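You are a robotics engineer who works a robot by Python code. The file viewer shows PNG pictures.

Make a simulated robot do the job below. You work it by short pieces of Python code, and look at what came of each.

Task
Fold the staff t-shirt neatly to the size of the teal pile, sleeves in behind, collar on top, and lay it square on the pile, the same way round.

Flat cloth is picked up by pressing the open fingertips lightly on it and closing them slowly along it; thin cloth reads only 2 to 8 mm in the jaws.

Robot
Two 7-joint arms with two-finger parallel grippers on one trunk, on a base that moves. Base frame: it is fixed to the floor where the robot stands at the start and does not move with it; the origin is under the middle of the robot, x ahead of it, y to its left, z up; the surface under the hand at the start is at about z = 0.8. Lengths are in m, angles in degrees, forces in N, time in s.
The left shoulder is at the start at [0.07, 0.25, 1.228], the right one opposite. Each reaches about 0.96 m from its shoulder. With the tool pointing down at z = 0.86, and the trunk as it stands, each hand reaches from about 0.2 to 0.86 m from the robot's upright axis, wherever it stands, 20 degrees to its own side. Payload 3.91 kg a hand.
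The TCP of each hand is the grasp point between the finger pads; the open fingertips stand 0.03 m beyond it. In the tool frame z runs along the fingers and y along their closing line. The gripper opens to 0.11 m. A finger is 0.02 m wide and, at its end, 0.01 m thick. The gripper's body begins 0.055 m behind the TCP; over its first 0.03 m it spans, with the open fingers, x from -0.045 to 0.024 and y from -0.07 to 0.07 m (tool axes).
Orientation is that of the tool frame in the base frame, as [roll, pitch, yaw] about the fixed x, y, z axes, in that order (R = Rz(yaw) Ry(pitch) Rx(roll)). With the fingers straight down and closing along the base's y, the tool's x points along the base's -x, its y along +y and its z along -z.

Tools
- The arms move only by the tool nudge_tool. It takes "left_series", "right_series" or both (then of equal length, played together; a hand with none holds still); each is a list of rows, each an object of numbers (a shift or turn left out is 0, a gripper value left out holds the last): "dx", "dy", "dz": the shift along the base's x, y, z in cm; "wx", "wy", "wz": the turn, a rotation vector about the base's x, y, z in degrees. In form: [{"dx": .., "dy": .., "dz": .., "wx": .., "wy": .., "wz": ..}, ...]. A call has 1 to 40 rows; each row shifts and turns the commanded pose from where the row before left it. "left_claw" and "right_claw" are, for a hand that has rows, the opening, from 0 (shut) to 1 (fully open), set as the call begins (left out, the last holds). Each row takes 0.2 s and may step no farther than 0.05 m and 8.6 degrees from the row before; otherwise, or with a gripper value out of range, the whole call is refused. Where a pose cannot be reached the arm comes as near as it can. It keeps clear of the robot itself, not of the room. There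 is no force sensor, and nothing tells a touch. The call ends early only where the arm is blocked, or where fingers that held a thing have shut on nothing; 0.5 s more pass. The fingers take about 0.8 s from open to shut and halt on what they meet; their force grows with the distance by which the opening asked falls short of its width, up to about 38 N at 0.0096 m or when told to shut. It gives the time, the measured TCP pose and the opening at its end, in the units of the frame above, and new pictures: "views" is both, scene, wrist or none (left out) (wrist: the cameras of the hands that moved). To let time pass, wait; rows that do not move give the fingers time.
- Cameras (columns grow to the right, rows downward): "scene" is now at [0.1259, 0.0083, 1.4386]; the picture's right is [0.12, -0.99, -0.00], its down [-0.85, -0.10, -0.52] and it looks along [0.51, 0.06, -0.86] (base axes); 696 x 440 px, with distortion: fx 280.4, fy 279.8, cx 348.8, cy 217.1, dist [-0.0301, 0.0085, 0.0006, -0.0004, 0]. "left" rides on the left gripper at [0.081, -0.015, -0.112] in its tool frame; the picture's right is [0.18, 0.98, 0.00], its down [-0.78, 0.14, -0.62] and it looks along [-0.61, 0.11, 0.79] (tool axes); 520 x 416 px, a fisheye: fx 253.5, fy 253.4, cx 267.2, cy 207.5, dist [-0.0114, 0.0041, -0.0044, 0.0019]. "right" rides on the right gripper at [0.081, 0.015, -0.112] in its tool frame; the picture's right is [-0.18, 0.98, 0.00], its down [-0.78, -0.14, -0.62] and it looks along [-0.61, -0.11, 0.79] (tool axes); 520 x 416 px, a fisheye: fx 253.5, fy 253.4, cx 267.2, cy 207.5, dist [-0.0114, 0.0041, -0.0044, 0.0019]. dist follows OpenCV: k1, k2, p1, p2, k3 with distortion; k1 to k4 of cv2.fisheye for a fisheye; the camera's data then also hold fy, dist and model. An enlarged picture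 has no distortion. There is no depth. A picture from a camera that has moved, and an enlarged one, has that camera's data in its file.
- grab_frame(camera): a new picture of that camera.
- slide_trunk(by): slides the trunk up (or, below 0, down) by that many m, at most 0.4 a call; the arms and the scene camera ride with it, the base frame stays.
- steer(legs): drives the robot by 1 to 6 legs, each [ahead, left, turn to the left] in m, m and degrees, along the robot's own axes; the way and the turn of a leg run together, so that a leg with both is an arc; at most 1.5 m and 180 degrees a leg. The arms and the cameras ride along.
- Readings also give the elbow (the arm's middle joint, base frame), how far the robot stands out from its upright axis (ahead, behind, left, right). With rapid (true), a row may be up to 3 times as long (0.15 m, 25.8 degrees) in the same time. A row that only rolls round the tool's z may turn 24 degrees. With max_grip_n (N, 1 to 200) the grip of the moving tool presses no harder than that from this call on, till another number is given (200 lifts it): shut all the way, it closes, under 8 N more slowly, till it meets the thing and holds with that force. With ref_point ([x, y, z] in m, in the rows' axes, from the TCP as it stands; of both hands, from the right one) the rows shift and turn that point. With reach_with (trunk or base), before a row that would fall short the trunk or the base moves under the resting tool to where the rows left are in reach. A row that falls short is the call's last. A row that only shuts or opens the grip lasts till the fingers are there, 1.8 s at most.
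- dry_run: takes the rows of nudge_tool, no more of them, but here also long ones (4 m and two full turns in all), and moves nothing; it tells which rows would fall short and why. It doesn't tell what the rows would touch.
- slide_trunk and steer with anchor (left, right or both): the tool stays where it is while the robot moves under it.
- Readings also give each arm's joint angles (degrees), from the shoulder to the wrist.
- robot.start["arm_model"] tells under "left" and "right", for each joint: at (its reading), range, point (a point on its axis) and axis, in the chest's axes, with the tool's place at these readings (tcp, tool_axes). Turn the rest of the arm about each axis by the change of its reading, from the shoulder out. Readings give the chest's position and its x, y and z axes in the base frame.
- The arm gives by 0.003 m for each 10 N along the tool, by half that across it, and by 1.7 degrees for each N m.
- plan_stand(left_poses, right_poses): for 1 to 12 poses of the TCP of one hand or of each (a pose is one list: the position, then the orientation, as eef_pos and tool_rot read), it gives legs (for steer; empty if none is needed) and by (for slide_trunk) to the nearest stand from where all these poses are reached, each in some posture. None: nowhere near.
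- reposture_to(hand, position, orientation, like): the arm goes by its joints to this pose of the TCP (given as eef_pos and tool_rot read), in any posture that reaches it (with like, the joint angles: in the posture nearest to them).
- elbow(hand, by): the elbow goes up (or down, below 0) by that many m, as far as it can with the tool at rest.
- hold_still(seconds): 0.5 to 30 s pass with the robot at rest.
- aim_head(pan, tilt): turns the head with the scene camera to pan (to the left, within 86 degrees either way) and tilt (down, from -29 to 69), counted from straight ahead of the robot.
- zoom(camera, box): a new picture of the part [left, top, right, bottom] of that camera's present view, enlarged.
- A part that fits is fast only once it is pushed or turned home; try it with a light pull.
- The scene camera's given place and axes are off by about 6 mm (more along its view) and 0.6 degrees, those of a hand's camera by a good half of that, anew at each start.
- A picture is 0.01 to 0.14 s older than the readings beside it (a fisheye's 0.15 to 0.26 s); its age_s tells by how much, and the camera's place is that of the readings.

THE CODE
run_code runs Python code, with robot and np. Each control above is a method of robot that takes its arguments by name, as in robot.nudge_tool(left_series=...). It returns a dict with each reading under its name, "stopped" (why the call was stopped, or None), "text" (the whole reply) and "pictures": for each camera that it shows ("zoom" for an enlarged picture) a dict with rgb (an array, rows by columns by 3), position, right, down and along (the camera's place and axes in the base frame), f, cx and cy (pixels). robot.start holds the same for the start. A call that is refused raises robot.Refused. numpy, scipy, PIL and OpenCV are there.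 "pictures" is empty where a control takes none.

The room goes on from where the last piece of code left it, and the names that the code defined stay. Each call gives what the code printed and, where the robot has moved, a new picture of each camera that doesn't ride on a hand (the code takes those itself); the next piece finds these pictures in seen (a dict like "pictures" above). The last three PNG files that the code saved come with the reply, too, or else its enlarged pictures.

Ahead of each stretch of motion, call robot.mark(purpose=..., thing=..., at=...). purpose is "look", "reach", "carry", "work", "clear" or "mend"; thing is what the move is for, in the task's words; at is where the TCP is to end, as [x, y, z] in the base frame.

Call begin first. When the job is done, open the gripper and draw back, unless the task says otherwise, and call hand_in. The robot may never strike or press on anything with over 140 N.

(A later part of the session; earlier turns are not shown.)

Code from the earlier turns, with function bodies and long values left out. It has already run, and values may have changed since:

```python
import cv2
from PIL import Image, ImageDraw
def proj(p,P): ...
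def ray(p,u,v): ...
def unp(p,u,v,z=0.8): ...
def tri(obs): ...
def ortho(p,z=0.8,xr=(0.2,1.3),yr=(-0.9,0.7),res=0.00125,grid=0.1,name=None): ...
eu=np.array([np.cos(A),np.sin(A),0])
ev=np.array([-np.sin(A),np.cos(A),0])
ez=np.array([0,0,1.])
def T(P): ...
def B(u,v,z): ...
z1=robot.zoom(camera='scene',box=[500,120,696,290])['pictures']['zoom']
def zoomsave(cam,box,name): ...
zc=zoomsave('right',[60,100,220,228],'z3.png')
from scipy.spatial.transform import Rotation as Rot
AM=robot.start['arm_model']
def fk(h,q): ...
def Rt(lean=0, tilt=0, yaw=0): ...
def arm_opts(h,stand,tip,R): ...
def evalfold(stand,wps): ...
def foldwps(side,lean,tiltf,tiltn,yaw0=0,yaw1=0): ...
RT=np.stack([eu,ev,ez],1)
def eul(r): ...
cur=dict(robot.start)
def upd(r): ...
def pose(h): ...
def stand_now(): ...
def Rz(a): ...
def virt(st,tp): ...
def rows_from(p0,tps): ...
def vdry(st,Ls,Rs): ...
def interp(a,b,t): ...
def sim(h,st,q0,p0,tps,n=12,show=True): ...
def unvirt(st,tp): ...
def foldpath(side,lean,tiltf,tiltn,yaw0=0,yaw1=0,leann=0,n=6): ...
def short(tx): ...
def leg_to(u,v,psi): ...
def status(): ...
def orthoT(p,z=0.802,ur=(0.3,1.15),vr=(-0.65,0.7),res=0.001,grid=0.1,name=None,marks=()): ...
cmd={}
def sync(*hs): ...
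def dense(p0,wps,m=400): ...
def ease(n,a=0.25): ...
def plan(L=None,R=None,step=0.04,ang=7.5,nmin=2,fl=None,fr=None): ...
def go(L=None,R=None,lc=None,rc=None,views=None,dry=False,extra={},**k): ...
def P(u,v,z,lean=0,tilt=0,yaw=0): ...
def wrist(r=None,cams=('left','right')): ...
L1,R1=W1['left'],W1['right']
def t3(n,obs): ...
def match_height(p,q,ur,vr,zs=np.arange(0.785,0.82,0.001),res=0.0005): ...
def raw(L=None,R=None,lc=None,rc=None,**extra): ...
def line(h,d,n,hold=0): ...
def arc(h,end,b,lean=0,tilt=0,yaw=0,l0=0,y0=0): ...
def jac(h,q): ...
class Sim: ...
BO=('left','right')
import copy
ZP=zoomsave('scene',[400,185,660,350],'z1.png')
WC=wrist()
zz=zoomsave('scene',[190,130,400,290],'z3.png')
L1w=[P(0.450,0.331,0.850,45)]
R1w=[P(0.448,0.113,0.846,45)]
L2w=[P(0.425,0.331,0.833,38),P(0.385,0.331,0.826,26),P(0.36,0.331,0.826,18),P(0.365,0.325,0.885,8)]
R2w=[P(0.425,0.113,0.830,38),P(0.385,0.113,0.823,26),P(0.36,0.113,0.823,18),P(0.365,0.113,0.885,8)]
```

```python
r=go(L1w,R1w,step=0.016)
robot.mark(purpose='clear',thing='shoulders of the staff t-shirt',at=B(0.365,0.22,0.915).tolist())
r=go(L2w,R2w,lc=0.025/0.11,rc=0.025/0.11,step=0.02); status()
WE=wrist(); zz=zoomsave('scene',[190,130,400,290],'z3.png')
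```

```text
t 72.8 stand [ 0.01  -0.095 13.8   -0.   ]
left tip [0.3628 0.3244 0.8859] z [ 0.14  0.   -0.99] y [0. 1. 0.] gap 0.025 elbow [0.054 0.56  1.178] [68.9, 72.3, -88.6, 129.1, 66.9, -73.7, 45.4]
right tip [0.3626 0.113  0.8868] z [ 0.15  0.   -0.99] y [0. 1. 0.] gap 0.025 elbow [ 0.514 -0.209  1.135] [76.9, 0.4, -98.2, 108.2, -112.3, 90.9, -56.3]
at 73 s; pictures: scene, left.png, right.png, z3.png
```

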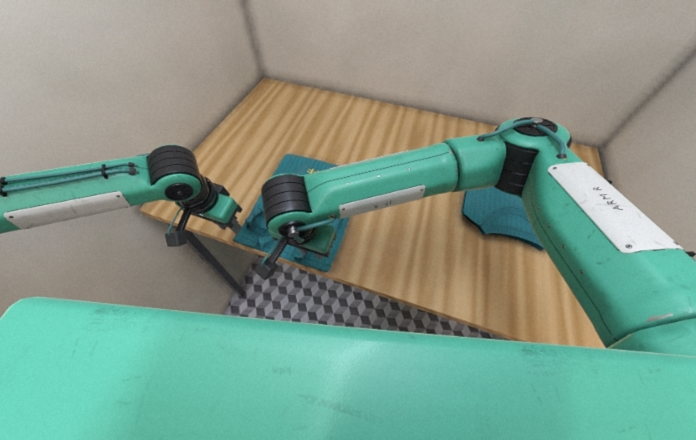

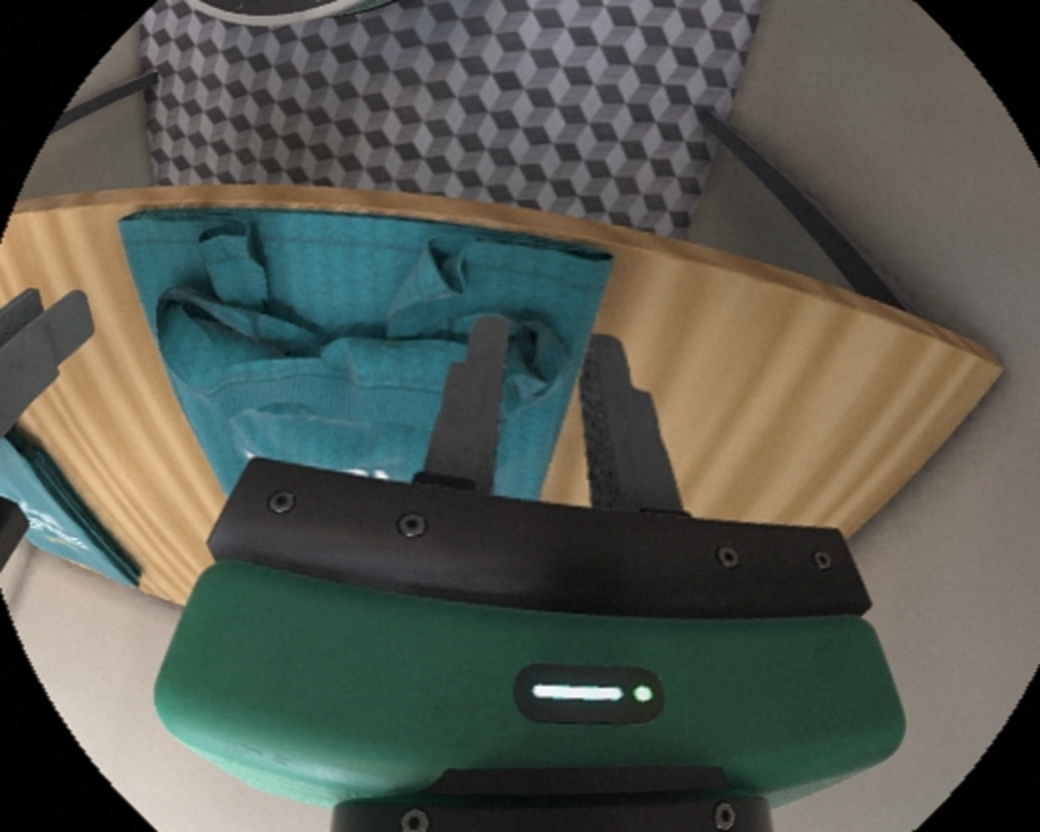

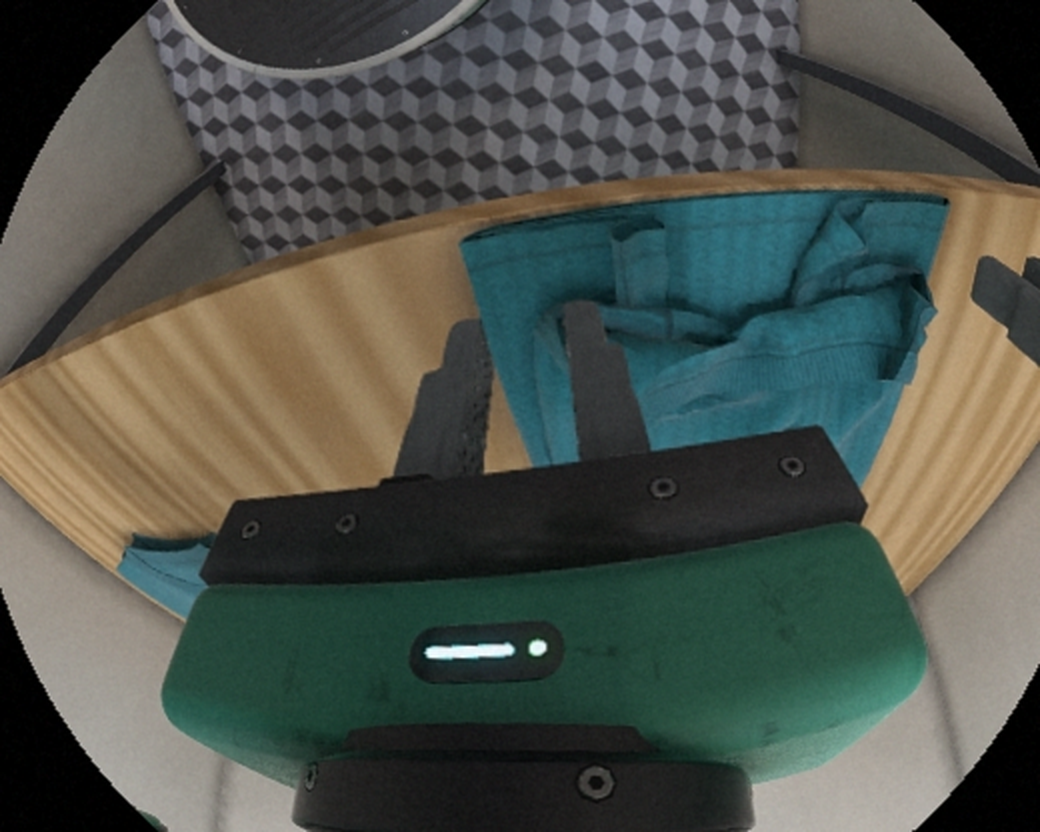

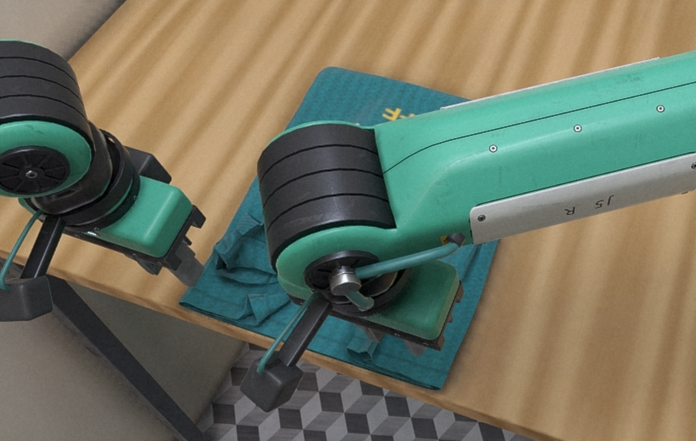

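```python
za_=zoomsave('left',[50,90,320,260],'z1.png'); zb_=zoomsave('right',[220,80,490,250],'z2.png')
a=orthoT(za_,z=0.818,ur=(0.33,0.62),vr=(0.04,0.40),res=0.0005,grid=0.05); b=orthoT(zb_,z=0.818,ur=(0.33,0.62),vr=(0.04,0.40),res=0.0005,grid=0.05)
I=Image.new('RGB',(a.width*2,a.height)); I.paste(a,(0,0)); I.paste(b,(a.width,0)); I.save('o1.png')
```

```text
at 73 s; pictures: z1.png, z2.png, o1.png
```

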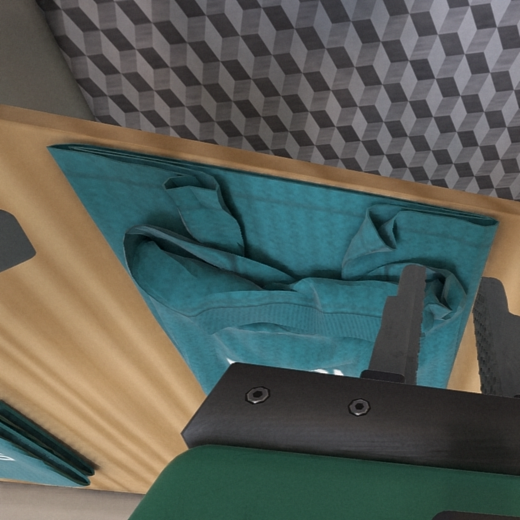

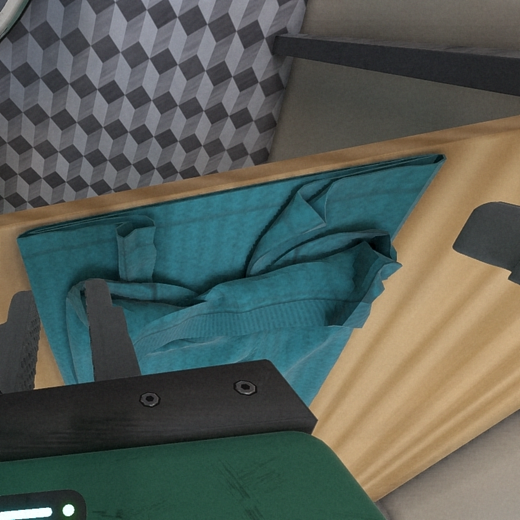

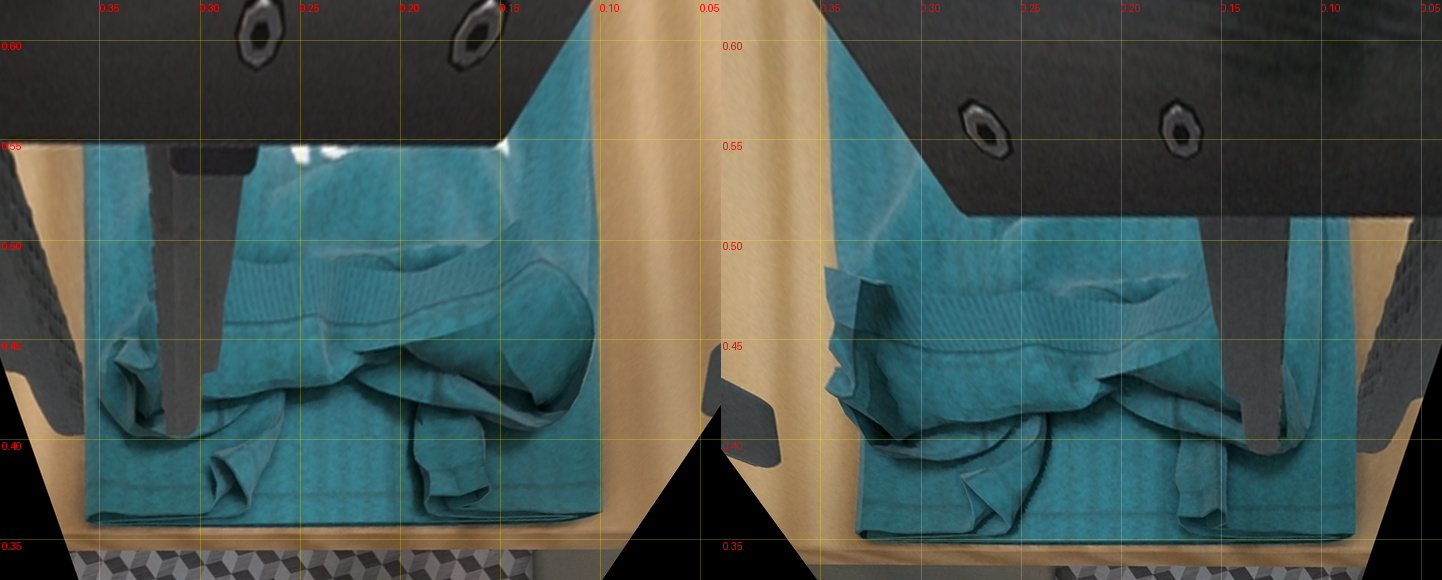

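```python
def solve(s,h,tp):
    Rb=Rz(s.st[2]); o=np.array([s.st[0],s.st[1],1.228+s.st[3]]); q=s.q[h]; lim=np.array(AM[h]['range'])
    pc=Rb.T@(tp[0]-0.03*tp[1][:,2]-o); Rc=Rb.T@tp[1]
    for it in range(4):
        x,Q,Pp,J,Je=jac(h,q); e=np.r_[pc-x,0.3*Rot.from_matrix(Rc@Q.T).as_rotvec()]
        dq=np.degrees(J.T@np.linalg.solve(J@J.T+1e-4*np.eye(6),e)); qn=np.clip(q+dq,lim[:,0],lim[:,1]); bad=np.abs(qn-q-dq)>1e-6
        if bad.any():
            d0=np.where(bad,qn-q,0); J2=J*(~bad); dq=d0+np.degrees(J2.T@np.linalg.solve(J2@J2.T+1e-4*np.eye(6),e-J@np.radians(d0))); qn=np.clip(q+dq,lim[:,0],lim[:,1])
        q=qn
    s.q[h]=q; s.tp[h]=tp; return Rb@fk(h,q)[2][3]+o,np.linalg.norm(e)
Sim.solve=solve
def PY(u,v,z,pitch=0,yaw=-90): # closing along u; pitch>0: fingers point forward
    return (np.array([u,v,z],float),Rot.from_euler('y',-pitch,degrees=True).as_matrix()@Rt(0,0,yaw))
s=Sim()
s.move('fold end',[P(0.55,0.32,0.90,0,0,-50),PY(0.695,0.325,0.81,-4)],[P(0.55,0.115,0.90,0,0,-50),PY(0.695,0.113,0.81,-4)],n=10)
s.move('lift',[PY(0.62,0.325,1.19),PY(0.62,0.03,1.21)],[PY(0.62,0.113,1.19),PY(0.62,-0.182,1.21)],n=12)
s0=copy.deepcopy(s)
for st in[(0.30,0.11,-22,0),(0.31,0.13,-18,0),(0.30,0.15,-27,0)]:
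    s=copy.deepcopy(s0); print('=====')
    s.move('steer',st=st,n=8)
    s.move('touch',[PY(0.58,-0.228,1.17)],[PY(0.58,-0.44,1.17)],n=6)
    s.move('lay',[PY(0.915,-0.228,0.85)],[PY(0.915,-0.44,0.85)],n=8)
```

```text
fold end [ 0.01 -0.09 13.8  -0.  ]
    l [ 74  17 -90  37  85 -79 -83] tip [0.7  0.32 0.81] elb [0.35 0.35 1.13] vext 0.553 err 0.0
    r [  71   -6  -84   33 -104   81  -36] tip [0.7  0.11 0.81] elb [ 0.48 -0.17  1.11] vext -0.254 err 0.0
lift [ 0.01 -0.09 13.8  -0.  ]
    l [ 104    8  -81   70  100 -105  -39] tip [0.62 0.03 1.21] elb [0.38 0.29 1.33] vext 0.447 err 0.0
    r [ 96  41 -68  96 -82 115 -19] tip [ 0.62 -0.18  1.21] elb [ 0.49 -0.49  1.27] vext -0.492 err 0.0
=====
steer [  0.3    0.11 -22.     0.  ]
    l [112  25 -75 126 121 -97  37] tip [0.62 0.03 1.21] elb [0.83 0.33 1.37] vext 0.387 err 0.0
    r [ 96  39 -62 122 -67 114 -22] tip [ 0.62 -0.18  1.21] elb [ 0.48 -0.49  1.27] vext -0.499 err 0.0
touch [  0.3    0.11 -22.     0.  ]
    l [110 -10 -84  88 110 -93  32] tip [ 0.58 -0.23  1.17] elb [0.76 0.1  1.37] vext 0.288 err 0.0
    r [ 88  71 -62 113 -80 114 -68] tip [ 0.58 -0.44  1.17] elb [ 0.26 -0.55  1.23] vext -0.547 err 0.0
lay [  0.3    0.11 -22.     0.  ]
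    l [  81   -7 -103   43   93  -75  -17] tip [ 0.92 -0.23  0.85] elb [0.79 0.11 1.16] vext 0.138 err 0.0
    r [  72   23  -77   44 -106   83  -92] tip [ 0.92 -0.44  0.85] elb [ 0.55 -0.41  1.12] vext -0.546 err 0.0
=====
steer [  0.31   0.13 -18.     0.  ]
    l [112  18 -75 121 119 -96  36] tip [0.62 0.03 1.21] elb [0.82 0.34 1.38] vext 0.388 err 0.0
    r [ 96  47 -60 126 -65 115 -22] tip [ 0.62 -0.18  1.21] elb [ 0.48 -0.48  1.27] vext -0.5 err 0.0
touch [  0.31   0.13 -18.     0.  ]
    l [111 -18 -84  81 110 -93  28] tip [ 0.58 -0.23  1.17] elb [0.74 0.11 1.37] vext 0.294 err 0.0
    r [ 89  80 -63 114 -79 114 -72] tip [ 0.58 -0.44  1.17] elb [ 0.25 -0.53  1.24] vext -0.528 err 0.0
lay [  0.31   0.13 -18.     0.  ]
    l [  79  -19 -104   28   95  -76  -24] tip [ 0.92 -0.23  0.85] elb [0.75 0.09 1.16] vext 0.139 err 0.0
    r [  72   33  -77   51 -104   82  -90] tip [ 0.92 -0.44  0.85] elb [ 0.55 -0.42  1.12] vext -0.528 err 0.0
=====
steer [  0.3    0.15 -27.     0.  ]
    l [112  24 -76 123 120 -97  40] tip [0.62 0.03 1.21] elb [0.84 0.32 1.38] vext 0.388 err 0.0
    r [ 95  38 -62 118 -70 115 -32] tip [ 0.62 -0.18  1.21] elb [ 0.43 -0.46  1.27] vext -0.494 err 0.0
touch [  0.3    0.15 -27.     0.  ]
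    l [109 -10 -85  83 109 -94  32] tip [ 0.58 -0.23  1.17] elb [0.76 0.1  1.36] vext 0.278 err 0.0
    r [ 89  65 -64 105 -83 114 -76] tip [ 0.58 -0.44  1.17] elb [ 0.25 -0.5   1.24] vext -0.503 err 0.0
lay [  0.3    0.15 -27.     0.  ]
    l [  80   -7 -102   39   93  -76  -17] tip [ 0.92 -0.23  0.85] elb [0.79 0.11 1.16] vext 0.138 err 0.0
    r [  76    8  -77   18 -105   80 -107] tip [ 0.92 -0.44  0.85] elb [ 0.57 -0.31  1.14] vext -0.501 err 0.0
at 73 s; pictures: none, as the robot has not moved
```

```python
robot.mark(purpose='reach',thing='fold edge of the folded staff t-shirt',at=B(0.695,0.22,0.84).tolist())
r=go([P(0.54,0.325,0.895,2,0,-50),PY(0.692,0.327,0.865,-4)],[P(0.54,0.113,0.893,2,0,-50),PY(0.692,0.113,0.86,-4)],lc=0.042/0.11,rc=0.042/0.11); status()
if r:
    WF=wrist(); zz=zoomsave('scene',[200,125,400,280],'z3.png')
```

```text
t 77.0 stand [ 0.01  -0.095 13.8   -0.002]
left tip [0.6907 0.3268 0.8664] z [-0.07 -0.01 -1.  ] y [ 1.   -0.   -0.07] gap 0.042 elbow [0.342 0.389 1.153] [78.6, 23.1, -89.1, 50.1, 85.3, -84.3, -77.1]
right tip [0.6897 0.1132 0.8617] z [-0.07 -0.   -1.  ] y [ 1.    0.01 -0.07] gap 0.042 elbow [ 0.511 -0.205  1.125] [75.0, -0.2, -83.7, 47.8, -102.1, 86.4, -28.4]
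at 77 s; pictures: scene, left.png, right.png, z3.png
```

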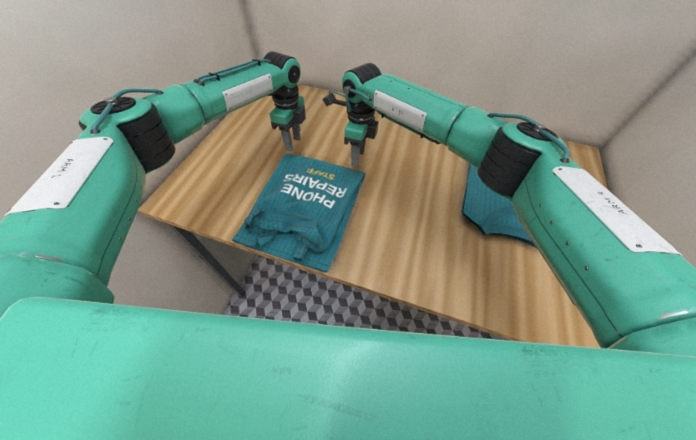

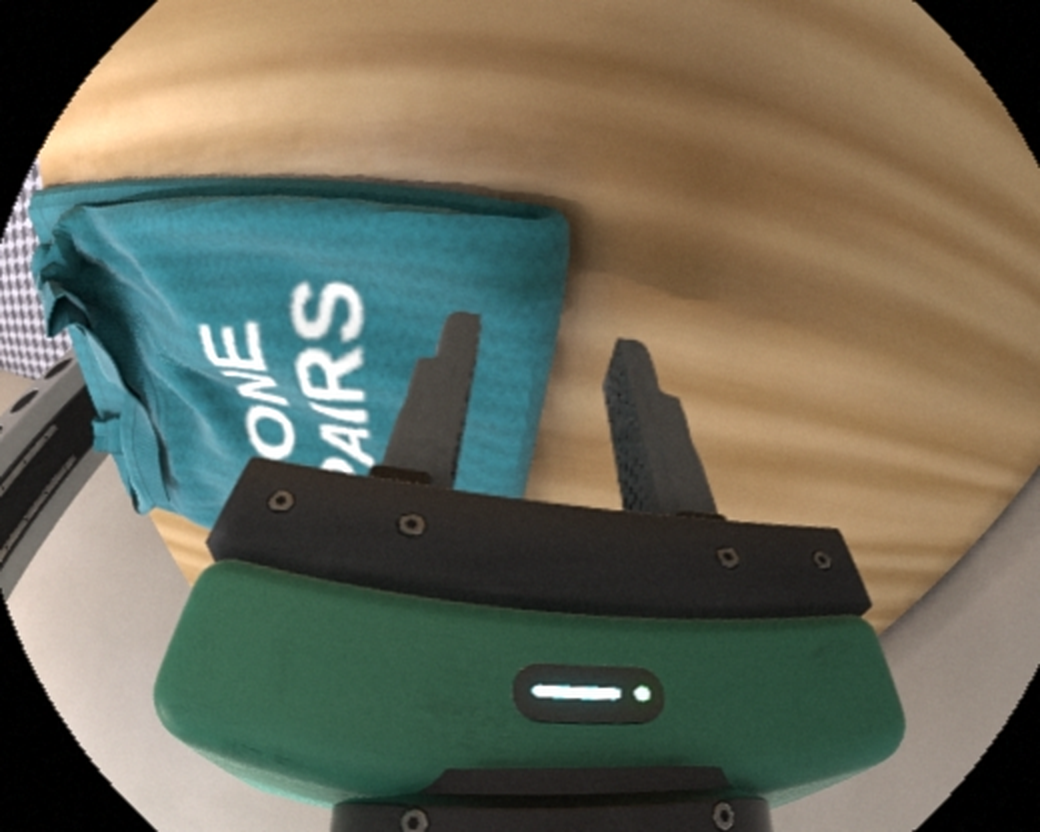

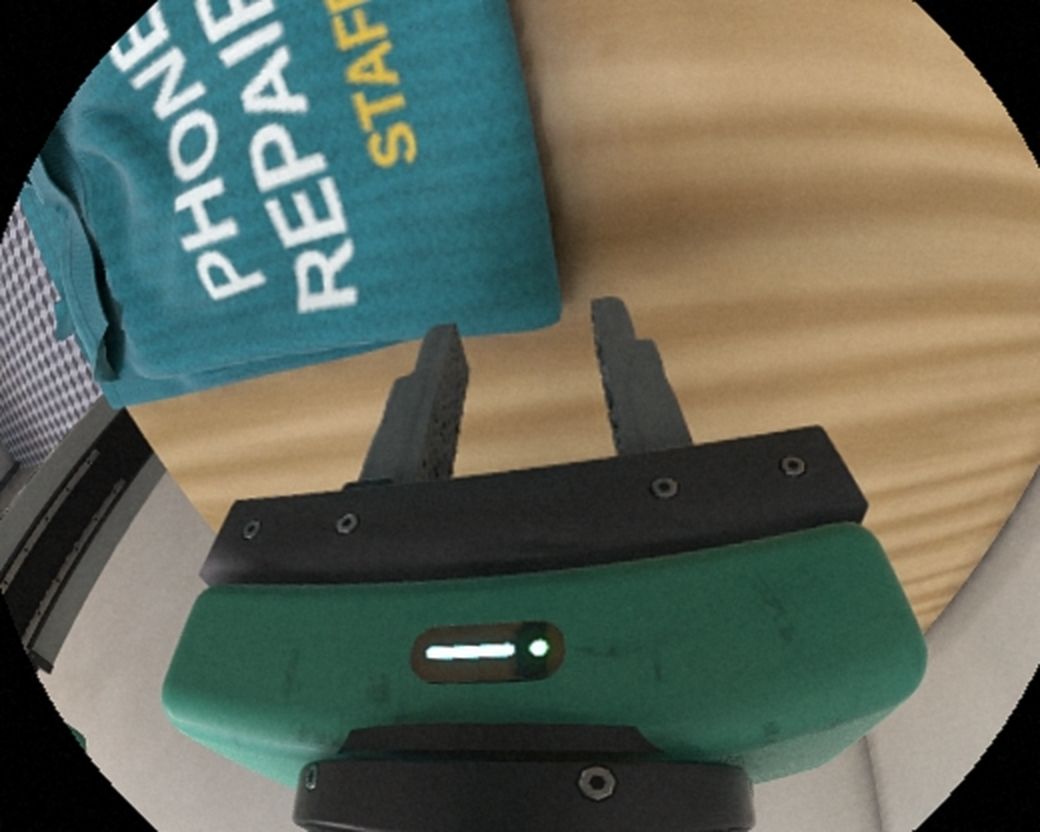

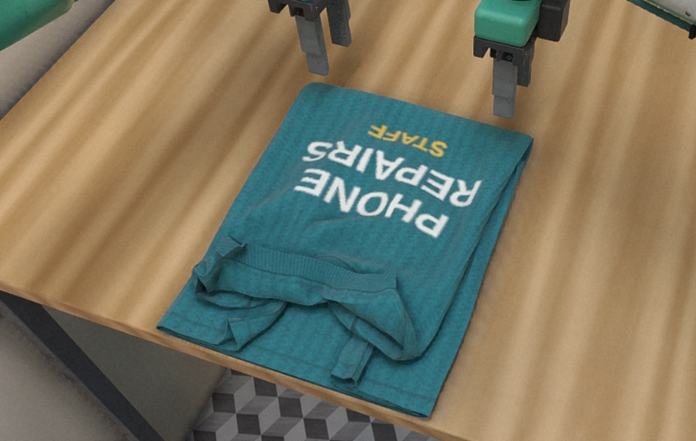

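```python
orthoT(zz,z=0.815,ur=(0.33,0.78),vr=(0.02,0.42),res=0.0005,grid=0.05,name='o1.png')
orthoT(WF['left'],z=0.814,ur=(0.58,0.78),vr=(0.22,0.42),res=0.0004,grid=0.02,name='o2.png')
orthoT(WF['right'],z=0.809,ur=(0.58,0.78),vr=(0.02,0.22),res=0.0004,grid=0.02,name='o3.png')
for h in BO:
    p,R=pose(h); q=WF[h]; z=0.814 if h=='left' else 0.809
    for s_ in(-1,1):
        X=RT@(p+s_*R[:,1]*0.021+R[:,0]*0.007); o=np.array(q['position']); print(h,T(o+(X-o)*(z-o[2])/(X[2]-o[2])))
```

```text
left [0.6632 0.3052 0.814 ]
left [0.7204 0.3073 0.814 ]
right [0.651  0.0911 0.809 ]
right [0.7094 0.0936 0.809 ]
at 77 s; pictures: o1.png, o2.png, o3.png
```

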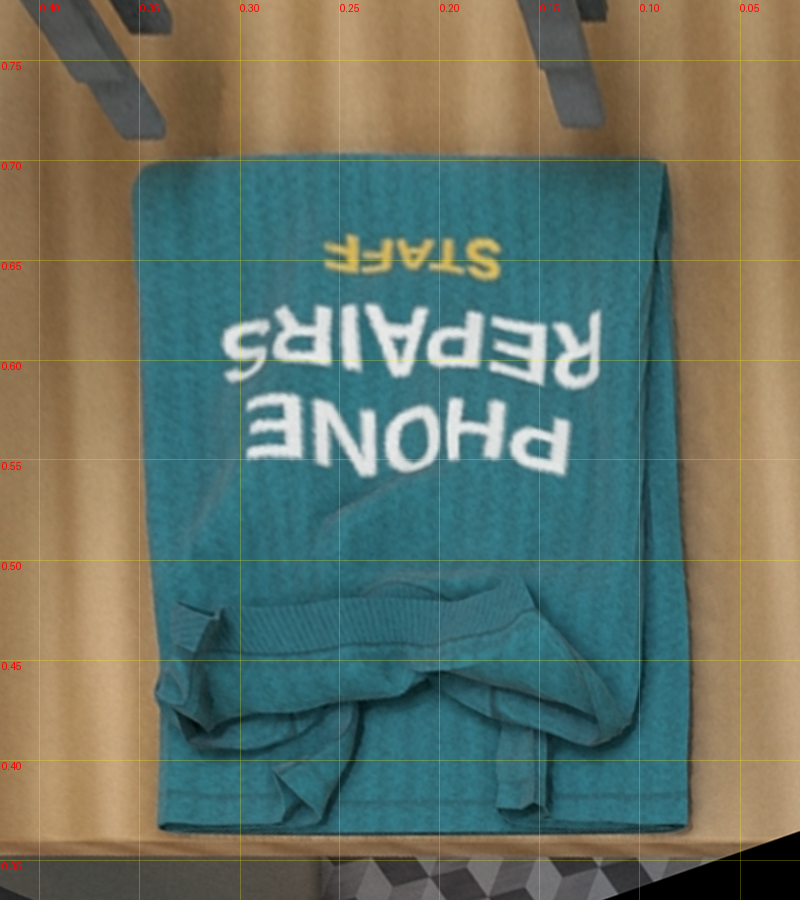

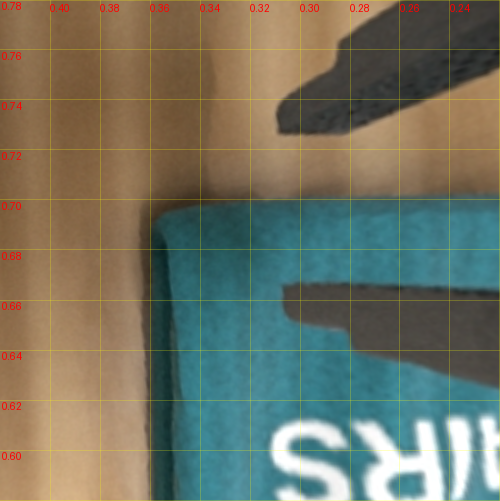

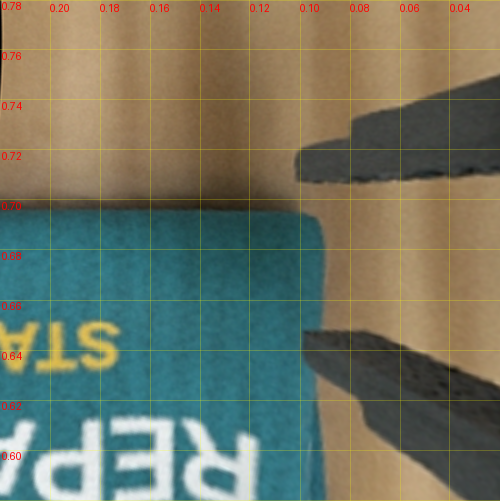

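```python
r=go([PY(0.683,0.327,0.832,-4),PY(0.682,0.327,0.8065,-4)],[PY(0.687,0.110,0.826,-4),PY(0.686,0.110,0.7975,-4)],step=0.014); status()
zoomsave('left',[190,100,350,228],'z1.png');zoomsave('right',[185,100,345,228],'z2.png');
```

```text
t 78.7 stand [ 0.01  -0.095 13.8   -0.001]
left tip [0.6801 0.327  0.8099] z [-0.07 -0.   -1.  ] y [ 1.   -0.   -0.07] gap 0.042 elbow [0.338 0.384 1.128] [74.7, 22.5, -90.9, 48.3, 84.7, -79.4, -77.9]
right tip [0.6836 0.1102 0.8003] z [-0.07 -0.   -1.  ] y [ 1.    0.   -0.07] gap 0.042 elbow [ 0.499 -0.197  1.097] [70.6, -1.8, -85.6, 43.6, -103.8, 81.5, -30.5]
at 79 s; pictures: scene, z1.png, z2.png
```

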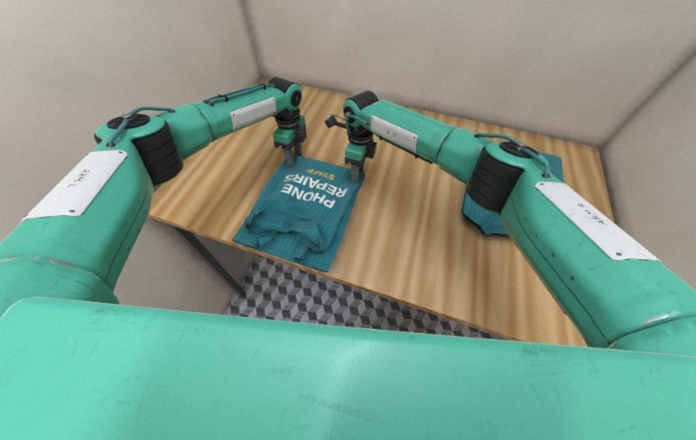

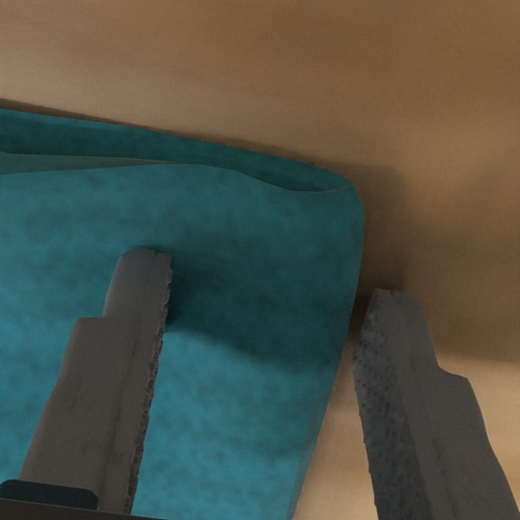

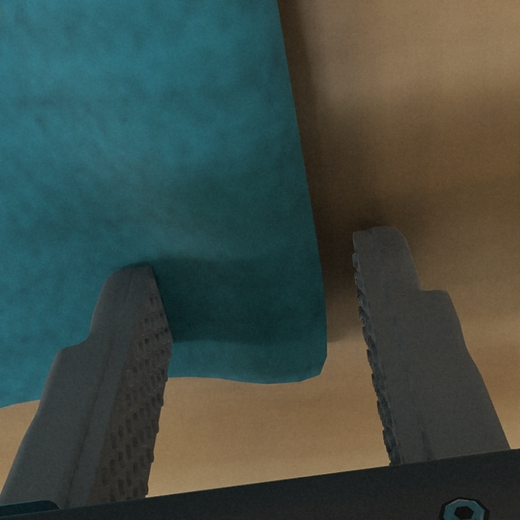

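```python
r=raw(line('left',[-0.013,0,0],6,1),line('right',[-0.013,0,0],6,1),lc=0,rc=0,max_grip_n=7.5); print(cur['left_finger_gap'],cur['right_finger_gap'])
r=raw(line('left',[0,0,0],1,1),line('right',[0,0,0],1,1),lc=0,rc=0,max_grip_n=30); status()
zoomsave('left',[190,100,350,228],'z1.png');zoomsave('right',[185,100,345,228],'z2.png');zoomsave('scene',[220,125,400,280],'z3.png');
```

```text
0.0166 0.0154
t 82.1 stand [ 0.01  -0.095 13.8   -0.001]
left tip [0.668  0.3257 0.8106] z [-0.07 -0.01 -1.  ] y [ 1.    0.   -0.07] gap 0.0073 elbow [0.327 0.399 1.127] [74.4, 25.2, -90.7, 53.3, 84.1, -79.1, -75.3]
right tip [0.6706 0.1108 0.8007] z [-0.07 -0.01 -1.  ] y [ 1.    0.   -0.07] gap 0.0061 elbow [ 0.501 -0.205  1.094] [70.4, -0.5, -85.9, 47.6, -104.0, 81.8, -27.6]
at 82 s; pictures: scene, z1.png, z2.png, z3.png
```

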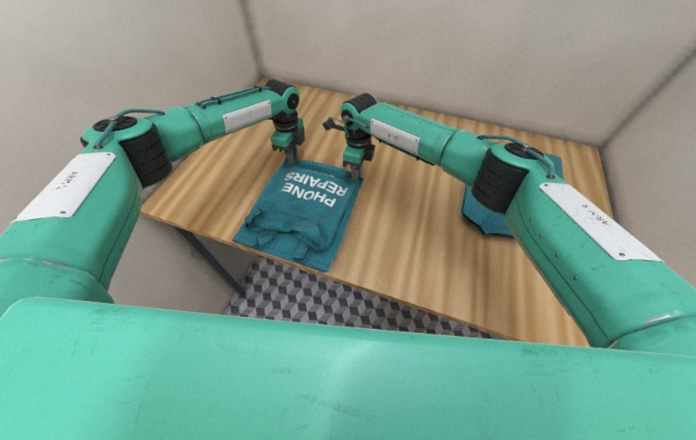

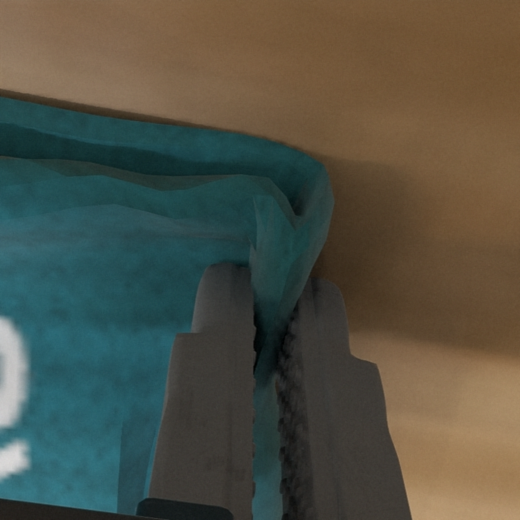

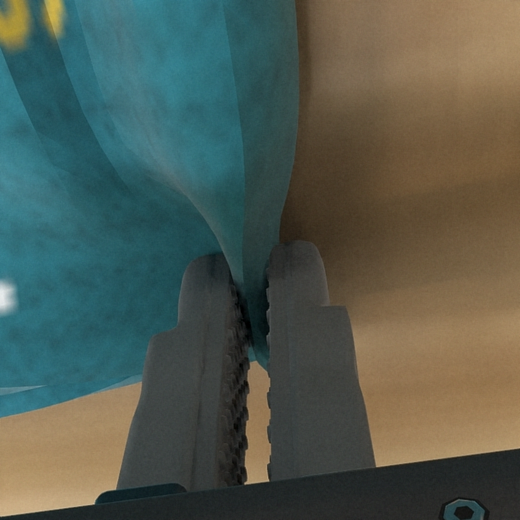

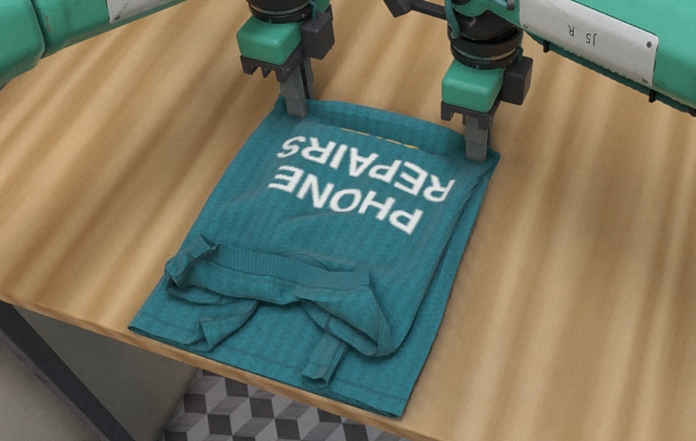

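```python
robot.mark(purpose='carry',thing='folded staff t-shirt to the teal pile',at=B(0.91,-0.335,0.88).tolist())
Lw=[PY(0.655,0.327,0.90,-2),PY(0.62,0.327,1.12),PY(0.615,0.30,1.195),PY(0.615,0.20,1.21),PY(0.615,0.04,1.21)]
Rw=[PY(0.657,0.110,0.891,-2),PY(0.622,0.110,1.112),PY(0.617,0.083,1.187),PY(0.617,-0.017,1.203),PY(0.617,-0.177,1.203)]
r=go(Lw,Rw,step=0.034); status()
if r:
    WG=wrist(); SG=robot.grab_frame(camera='scene')['pictures']['scene']
    c=proj(SG,B(0.615,-0.07,1.02)); print(c); zz=zoomsave('scene',[max(0,c[0]-170),max(0,c[1]-110),c[0]+170,c[1]+110],'z3.png')
```

```text
t 89.2 stand [ 0.01  -0.095 13.8   -0.001]
left tip [0.6136 0.0394 1.2116] z [ 0. -0. -1.] y [ 1. -0.  0.] gap 0.0067 elbow [0.37  0.311 1.348] [107.5, 11.0, -84.5, 74.9, 104.3, -102.4, -38.0]
right tip [ 0.6151 -0.1771  1.2045] z [-0.   -0.01 -1.  ] y [ 1. -0.  0.] gap 0.006 elbow [ 0.479 -0.509  1.331] [110.0, 44.4, -86.9, 99.5, -73.0, 104.5, -18.2]
[427.572  152.8295]
at 90 s; pictures: scene, left.png, right.png, z3.png
```

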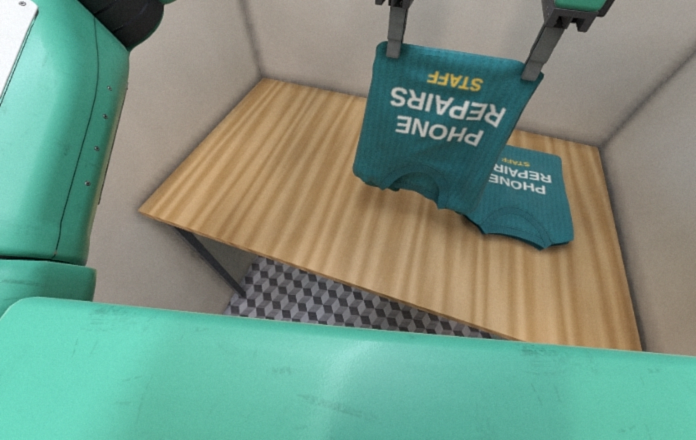

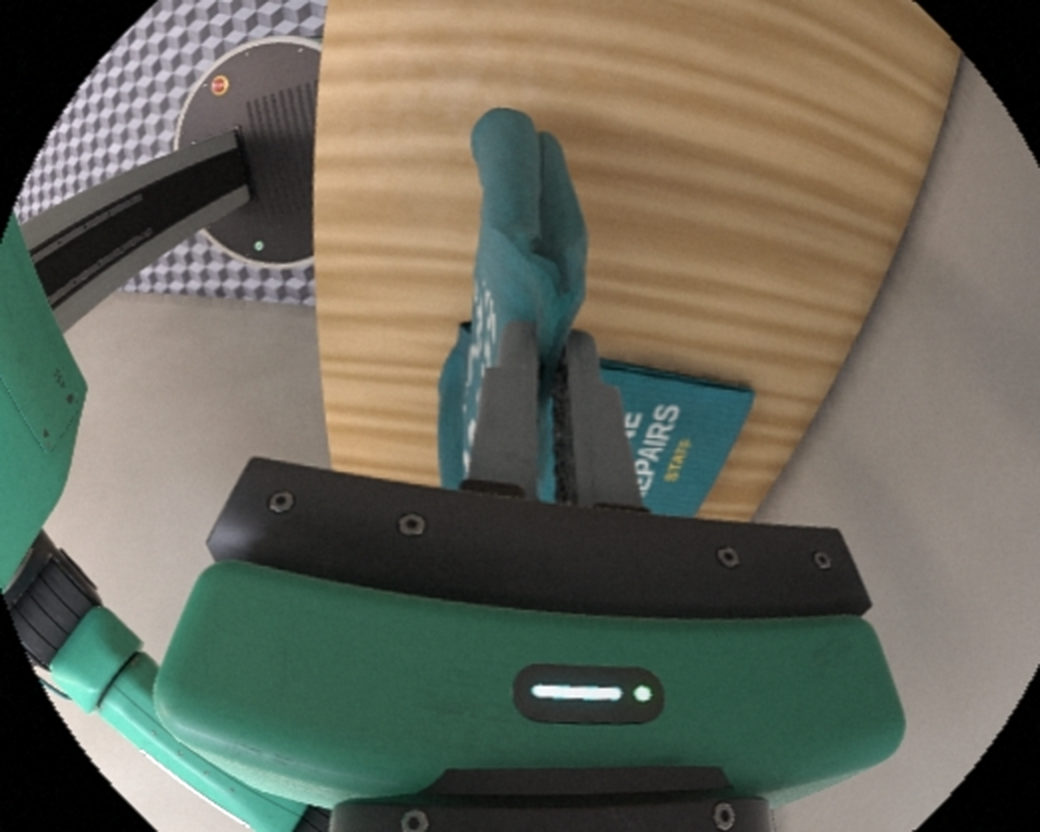

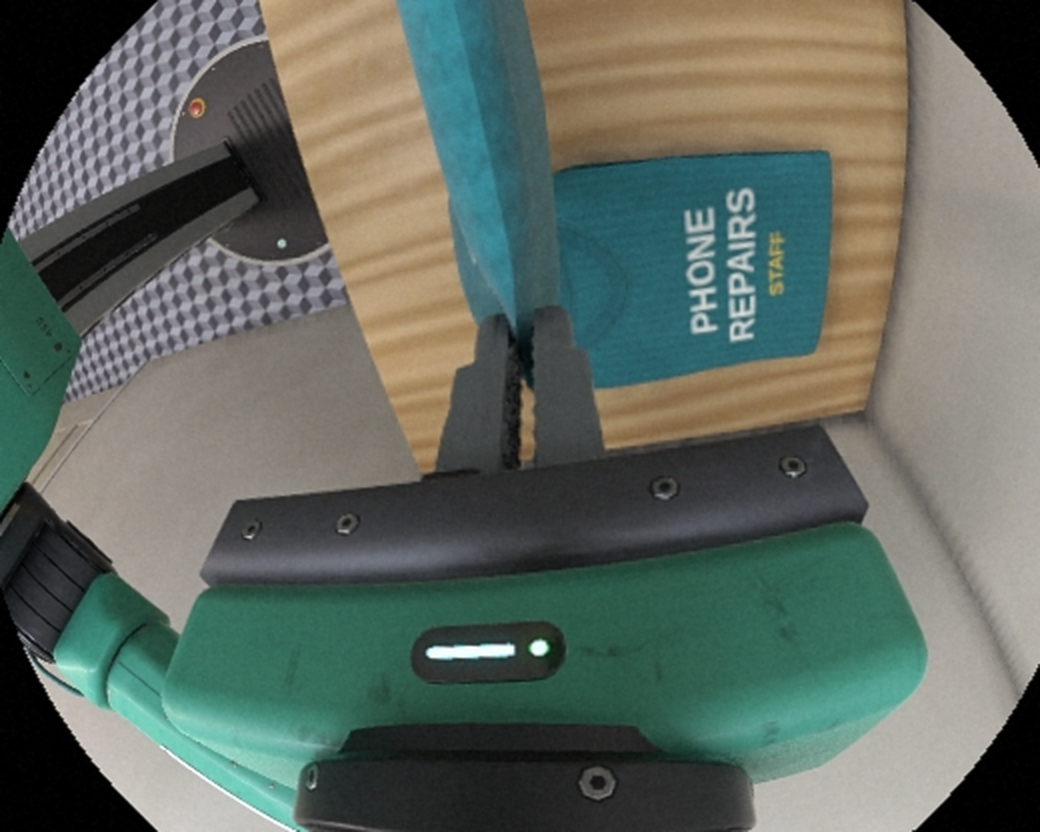

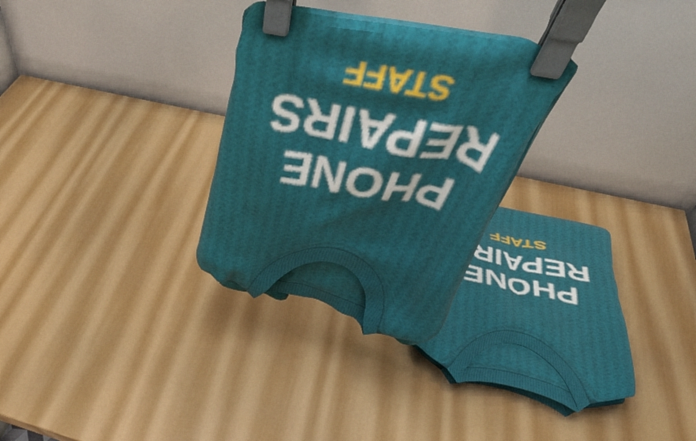

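```python
def onplane_u(p,u_,v_,U):
    o,d=ray(p,u_,v_); o=T(o); d=T(d); return o+d*(U-o[0])/d[0]
for nm,px in dict(colL=(252,297),colR=(364,334),shL=(197,258),shR=(440,345),topL=(243,12),topR=(577,65),hem=(283,300)).items(): print(nm,onplane_u(zz,*px,0.60),onplane_u(zz,*px,0.62))
ZQ=robot.zoom(camera='scene',box=[440,130,600,260])['pictures']['zoom']; Image.fromarray(ZQ['rgb']).save('z1.png')
orthoT(WG['right'],z=0.838,ur=(0.52,1.12),vr=(-0.68,-0.12),res=0.0007,grid=0.05,name='o1.png')
orthoT(WG['left'],z=0.838,ur=(0.52,1.12),vr=(-0.68,-0.12),res=0.0007,grid=0.05,name='o2.png')
t3('FL',[(WG['right'],830/2,152/2),(ZP,178,34)]); t3('FL',[(WG['right'],830/2,152/2),(z1,281,72),(R1,408/2,371/2),(WG['left'],754/2,392/2)])
t3('colR',[(zz,577,412),(z1,477,396),(zc,200,197)]); t3('shR',[(zz,635,394),(z1,566,383),(zc,123,236)])
```

```text
colL [0.6    0.0151 0.8766] [0.62   0.0183 0.8522]
colR [ 0.6    -0.1368  0.8622] [ 0.62   -0.1402  0.8372]
shL [0.6    0.0927 0.924 ] [0.62   0.0993 0.9016]
shR [ 0.6   -0.226  0.88 ] [ 0.62   -0.2333  0.8557]
topL [0.6    0.0567 1.224 ] [0.62   0.0617 1.2146]
topR [ 0.6    -0.1948  1.2256] [ 0.62   -0.2006  1.2163]
hem [ 0.6    -0.0255  0.8868] [ 0.62   -0.0241  0.8629]
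FL [ 0.9047 -0.1895  0.8857] [0.0044 0.0044]
FL [ 0.9557 -0.2044  0.8154] [0.0086 0.0057 0.0063 0.0111]
colR [ 0.586  -0.4031  0.8386] [0.0027 0.0015 0.004 ]
shR [ 0.6219 -0.4602  0.8539] [0.0045 0.0018 0.006 ]
at 90 s; pictures: z1.png, o1.png, o2.png
```

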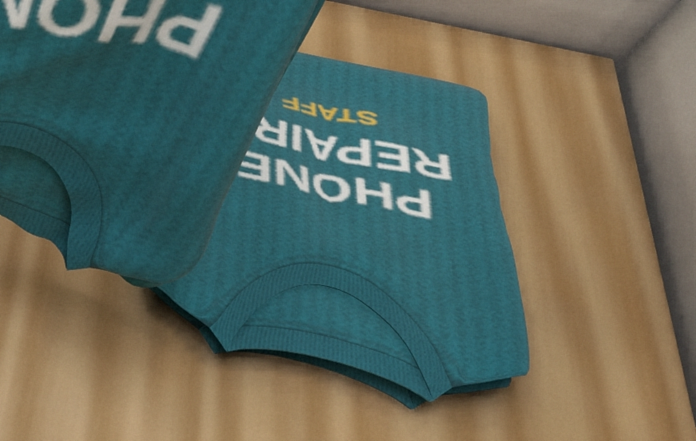

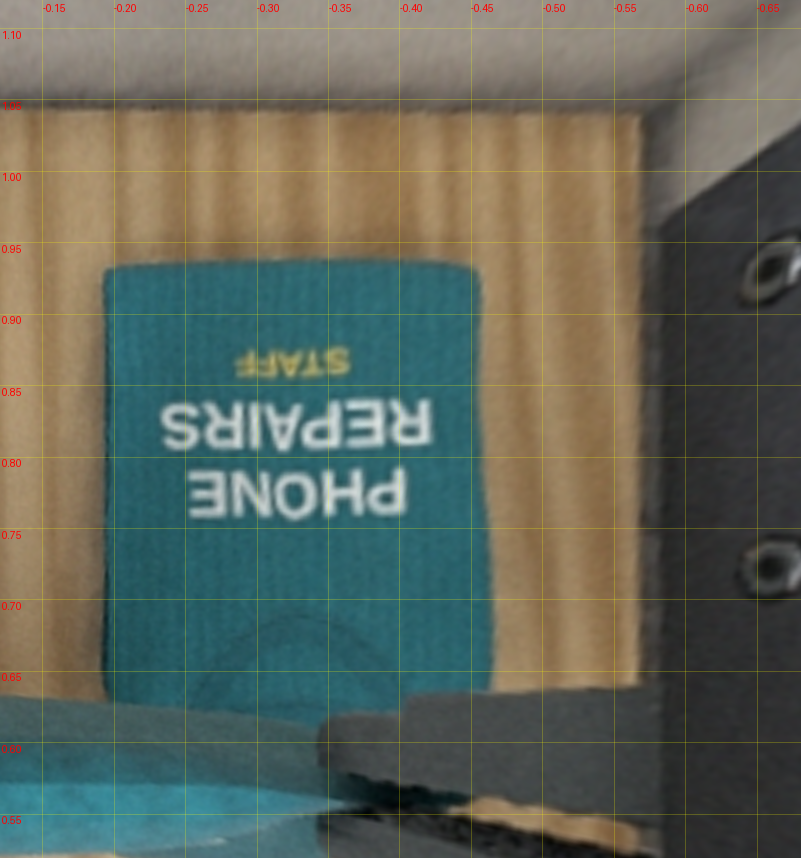

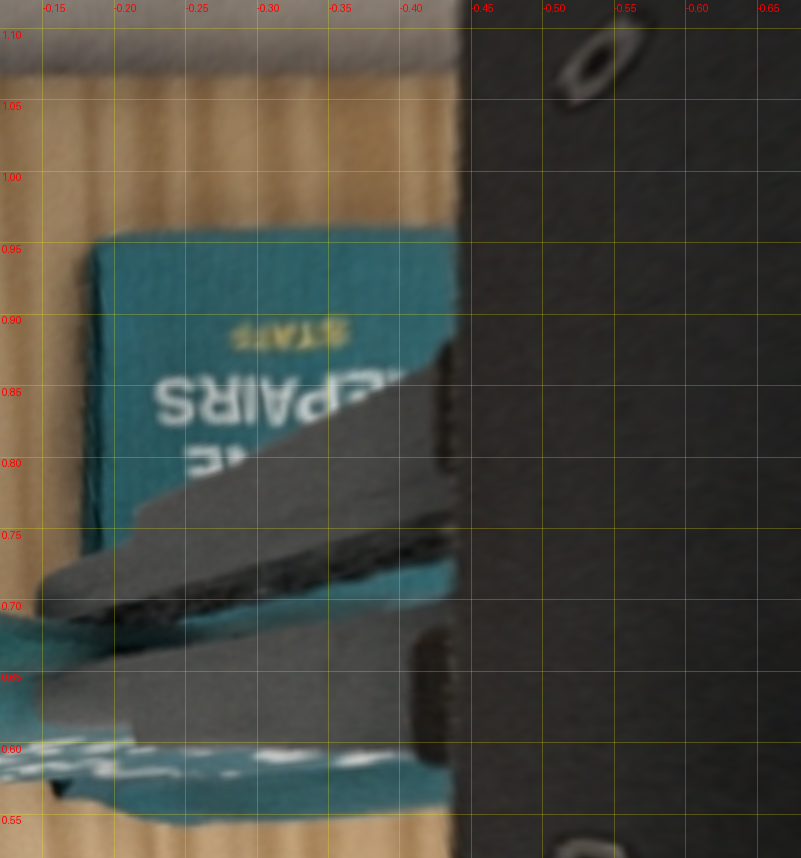

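```python
for z in(0.88,0.92,0.98): print(z,T(unp(WG['left'],500/2,108/2,z)),T(unp(WG['left'],548/2,133/2,z)))
zl=zoomsave('left',[200,40,330,190],'z1.png')
zz2=zoomsave('scene',[335,110,515,240],'z2.png')
def orthoV(p,U,vr,zr,res=0.0006,name=None):
    vs=np.arange(vr[1],vr[0],-res); zs=np.arange(zr[1],zr[0],-res); Z,V=np.meshgrid(zs,vs,indexing='ij')
    uv=proj(p,U*eu+V[...,None]*ev+Z[...,None]*ez).astype(np.float32)
    I=Image.fromarray(cv2.remap(p['rgb'],uv[...,0],uv[...,1],cv2.INTER_CUBIC)); D=ImageDraw.Draw(I,'RGBA')
    for x in np.arange(np.ceil(zr[0]/.05)*.05,zr[1],.05): r=(zr[1]-x)/res; D.line([(0,r),(I.width,r)],fill=(255,255,0,60)); D.text((2,r),'%.2f'%x,fill=(255,0,0,255))
    for y in np.arange(np.ceil(vr[0]/.05)*.05,vr[1],.05): c=(vr[1]-y)/res; D.line([(c,0),(c,I.height)],fill=(255,255,0,60)); D.text((c,2),'%.2f'%y,fill=(255,0,0,255))
    I.save(name)
orthoV(zz,0.595,(-0.28,0.15),(0.82,1.26),name='o1.png')
```

```text
0.88 [0.574  0.0892 0.88  ] [0.6201 0.073  0.88  ]
0.92 [0.5761 0.0919 0.92  ] [0.6184 0.077  0.92  ]
0.98 [0.5793 0.0959 0.98  ] [0.6157 0.083  0.98  ]
at 90 s; pictures: z1.png, z2.png, o1.png
```

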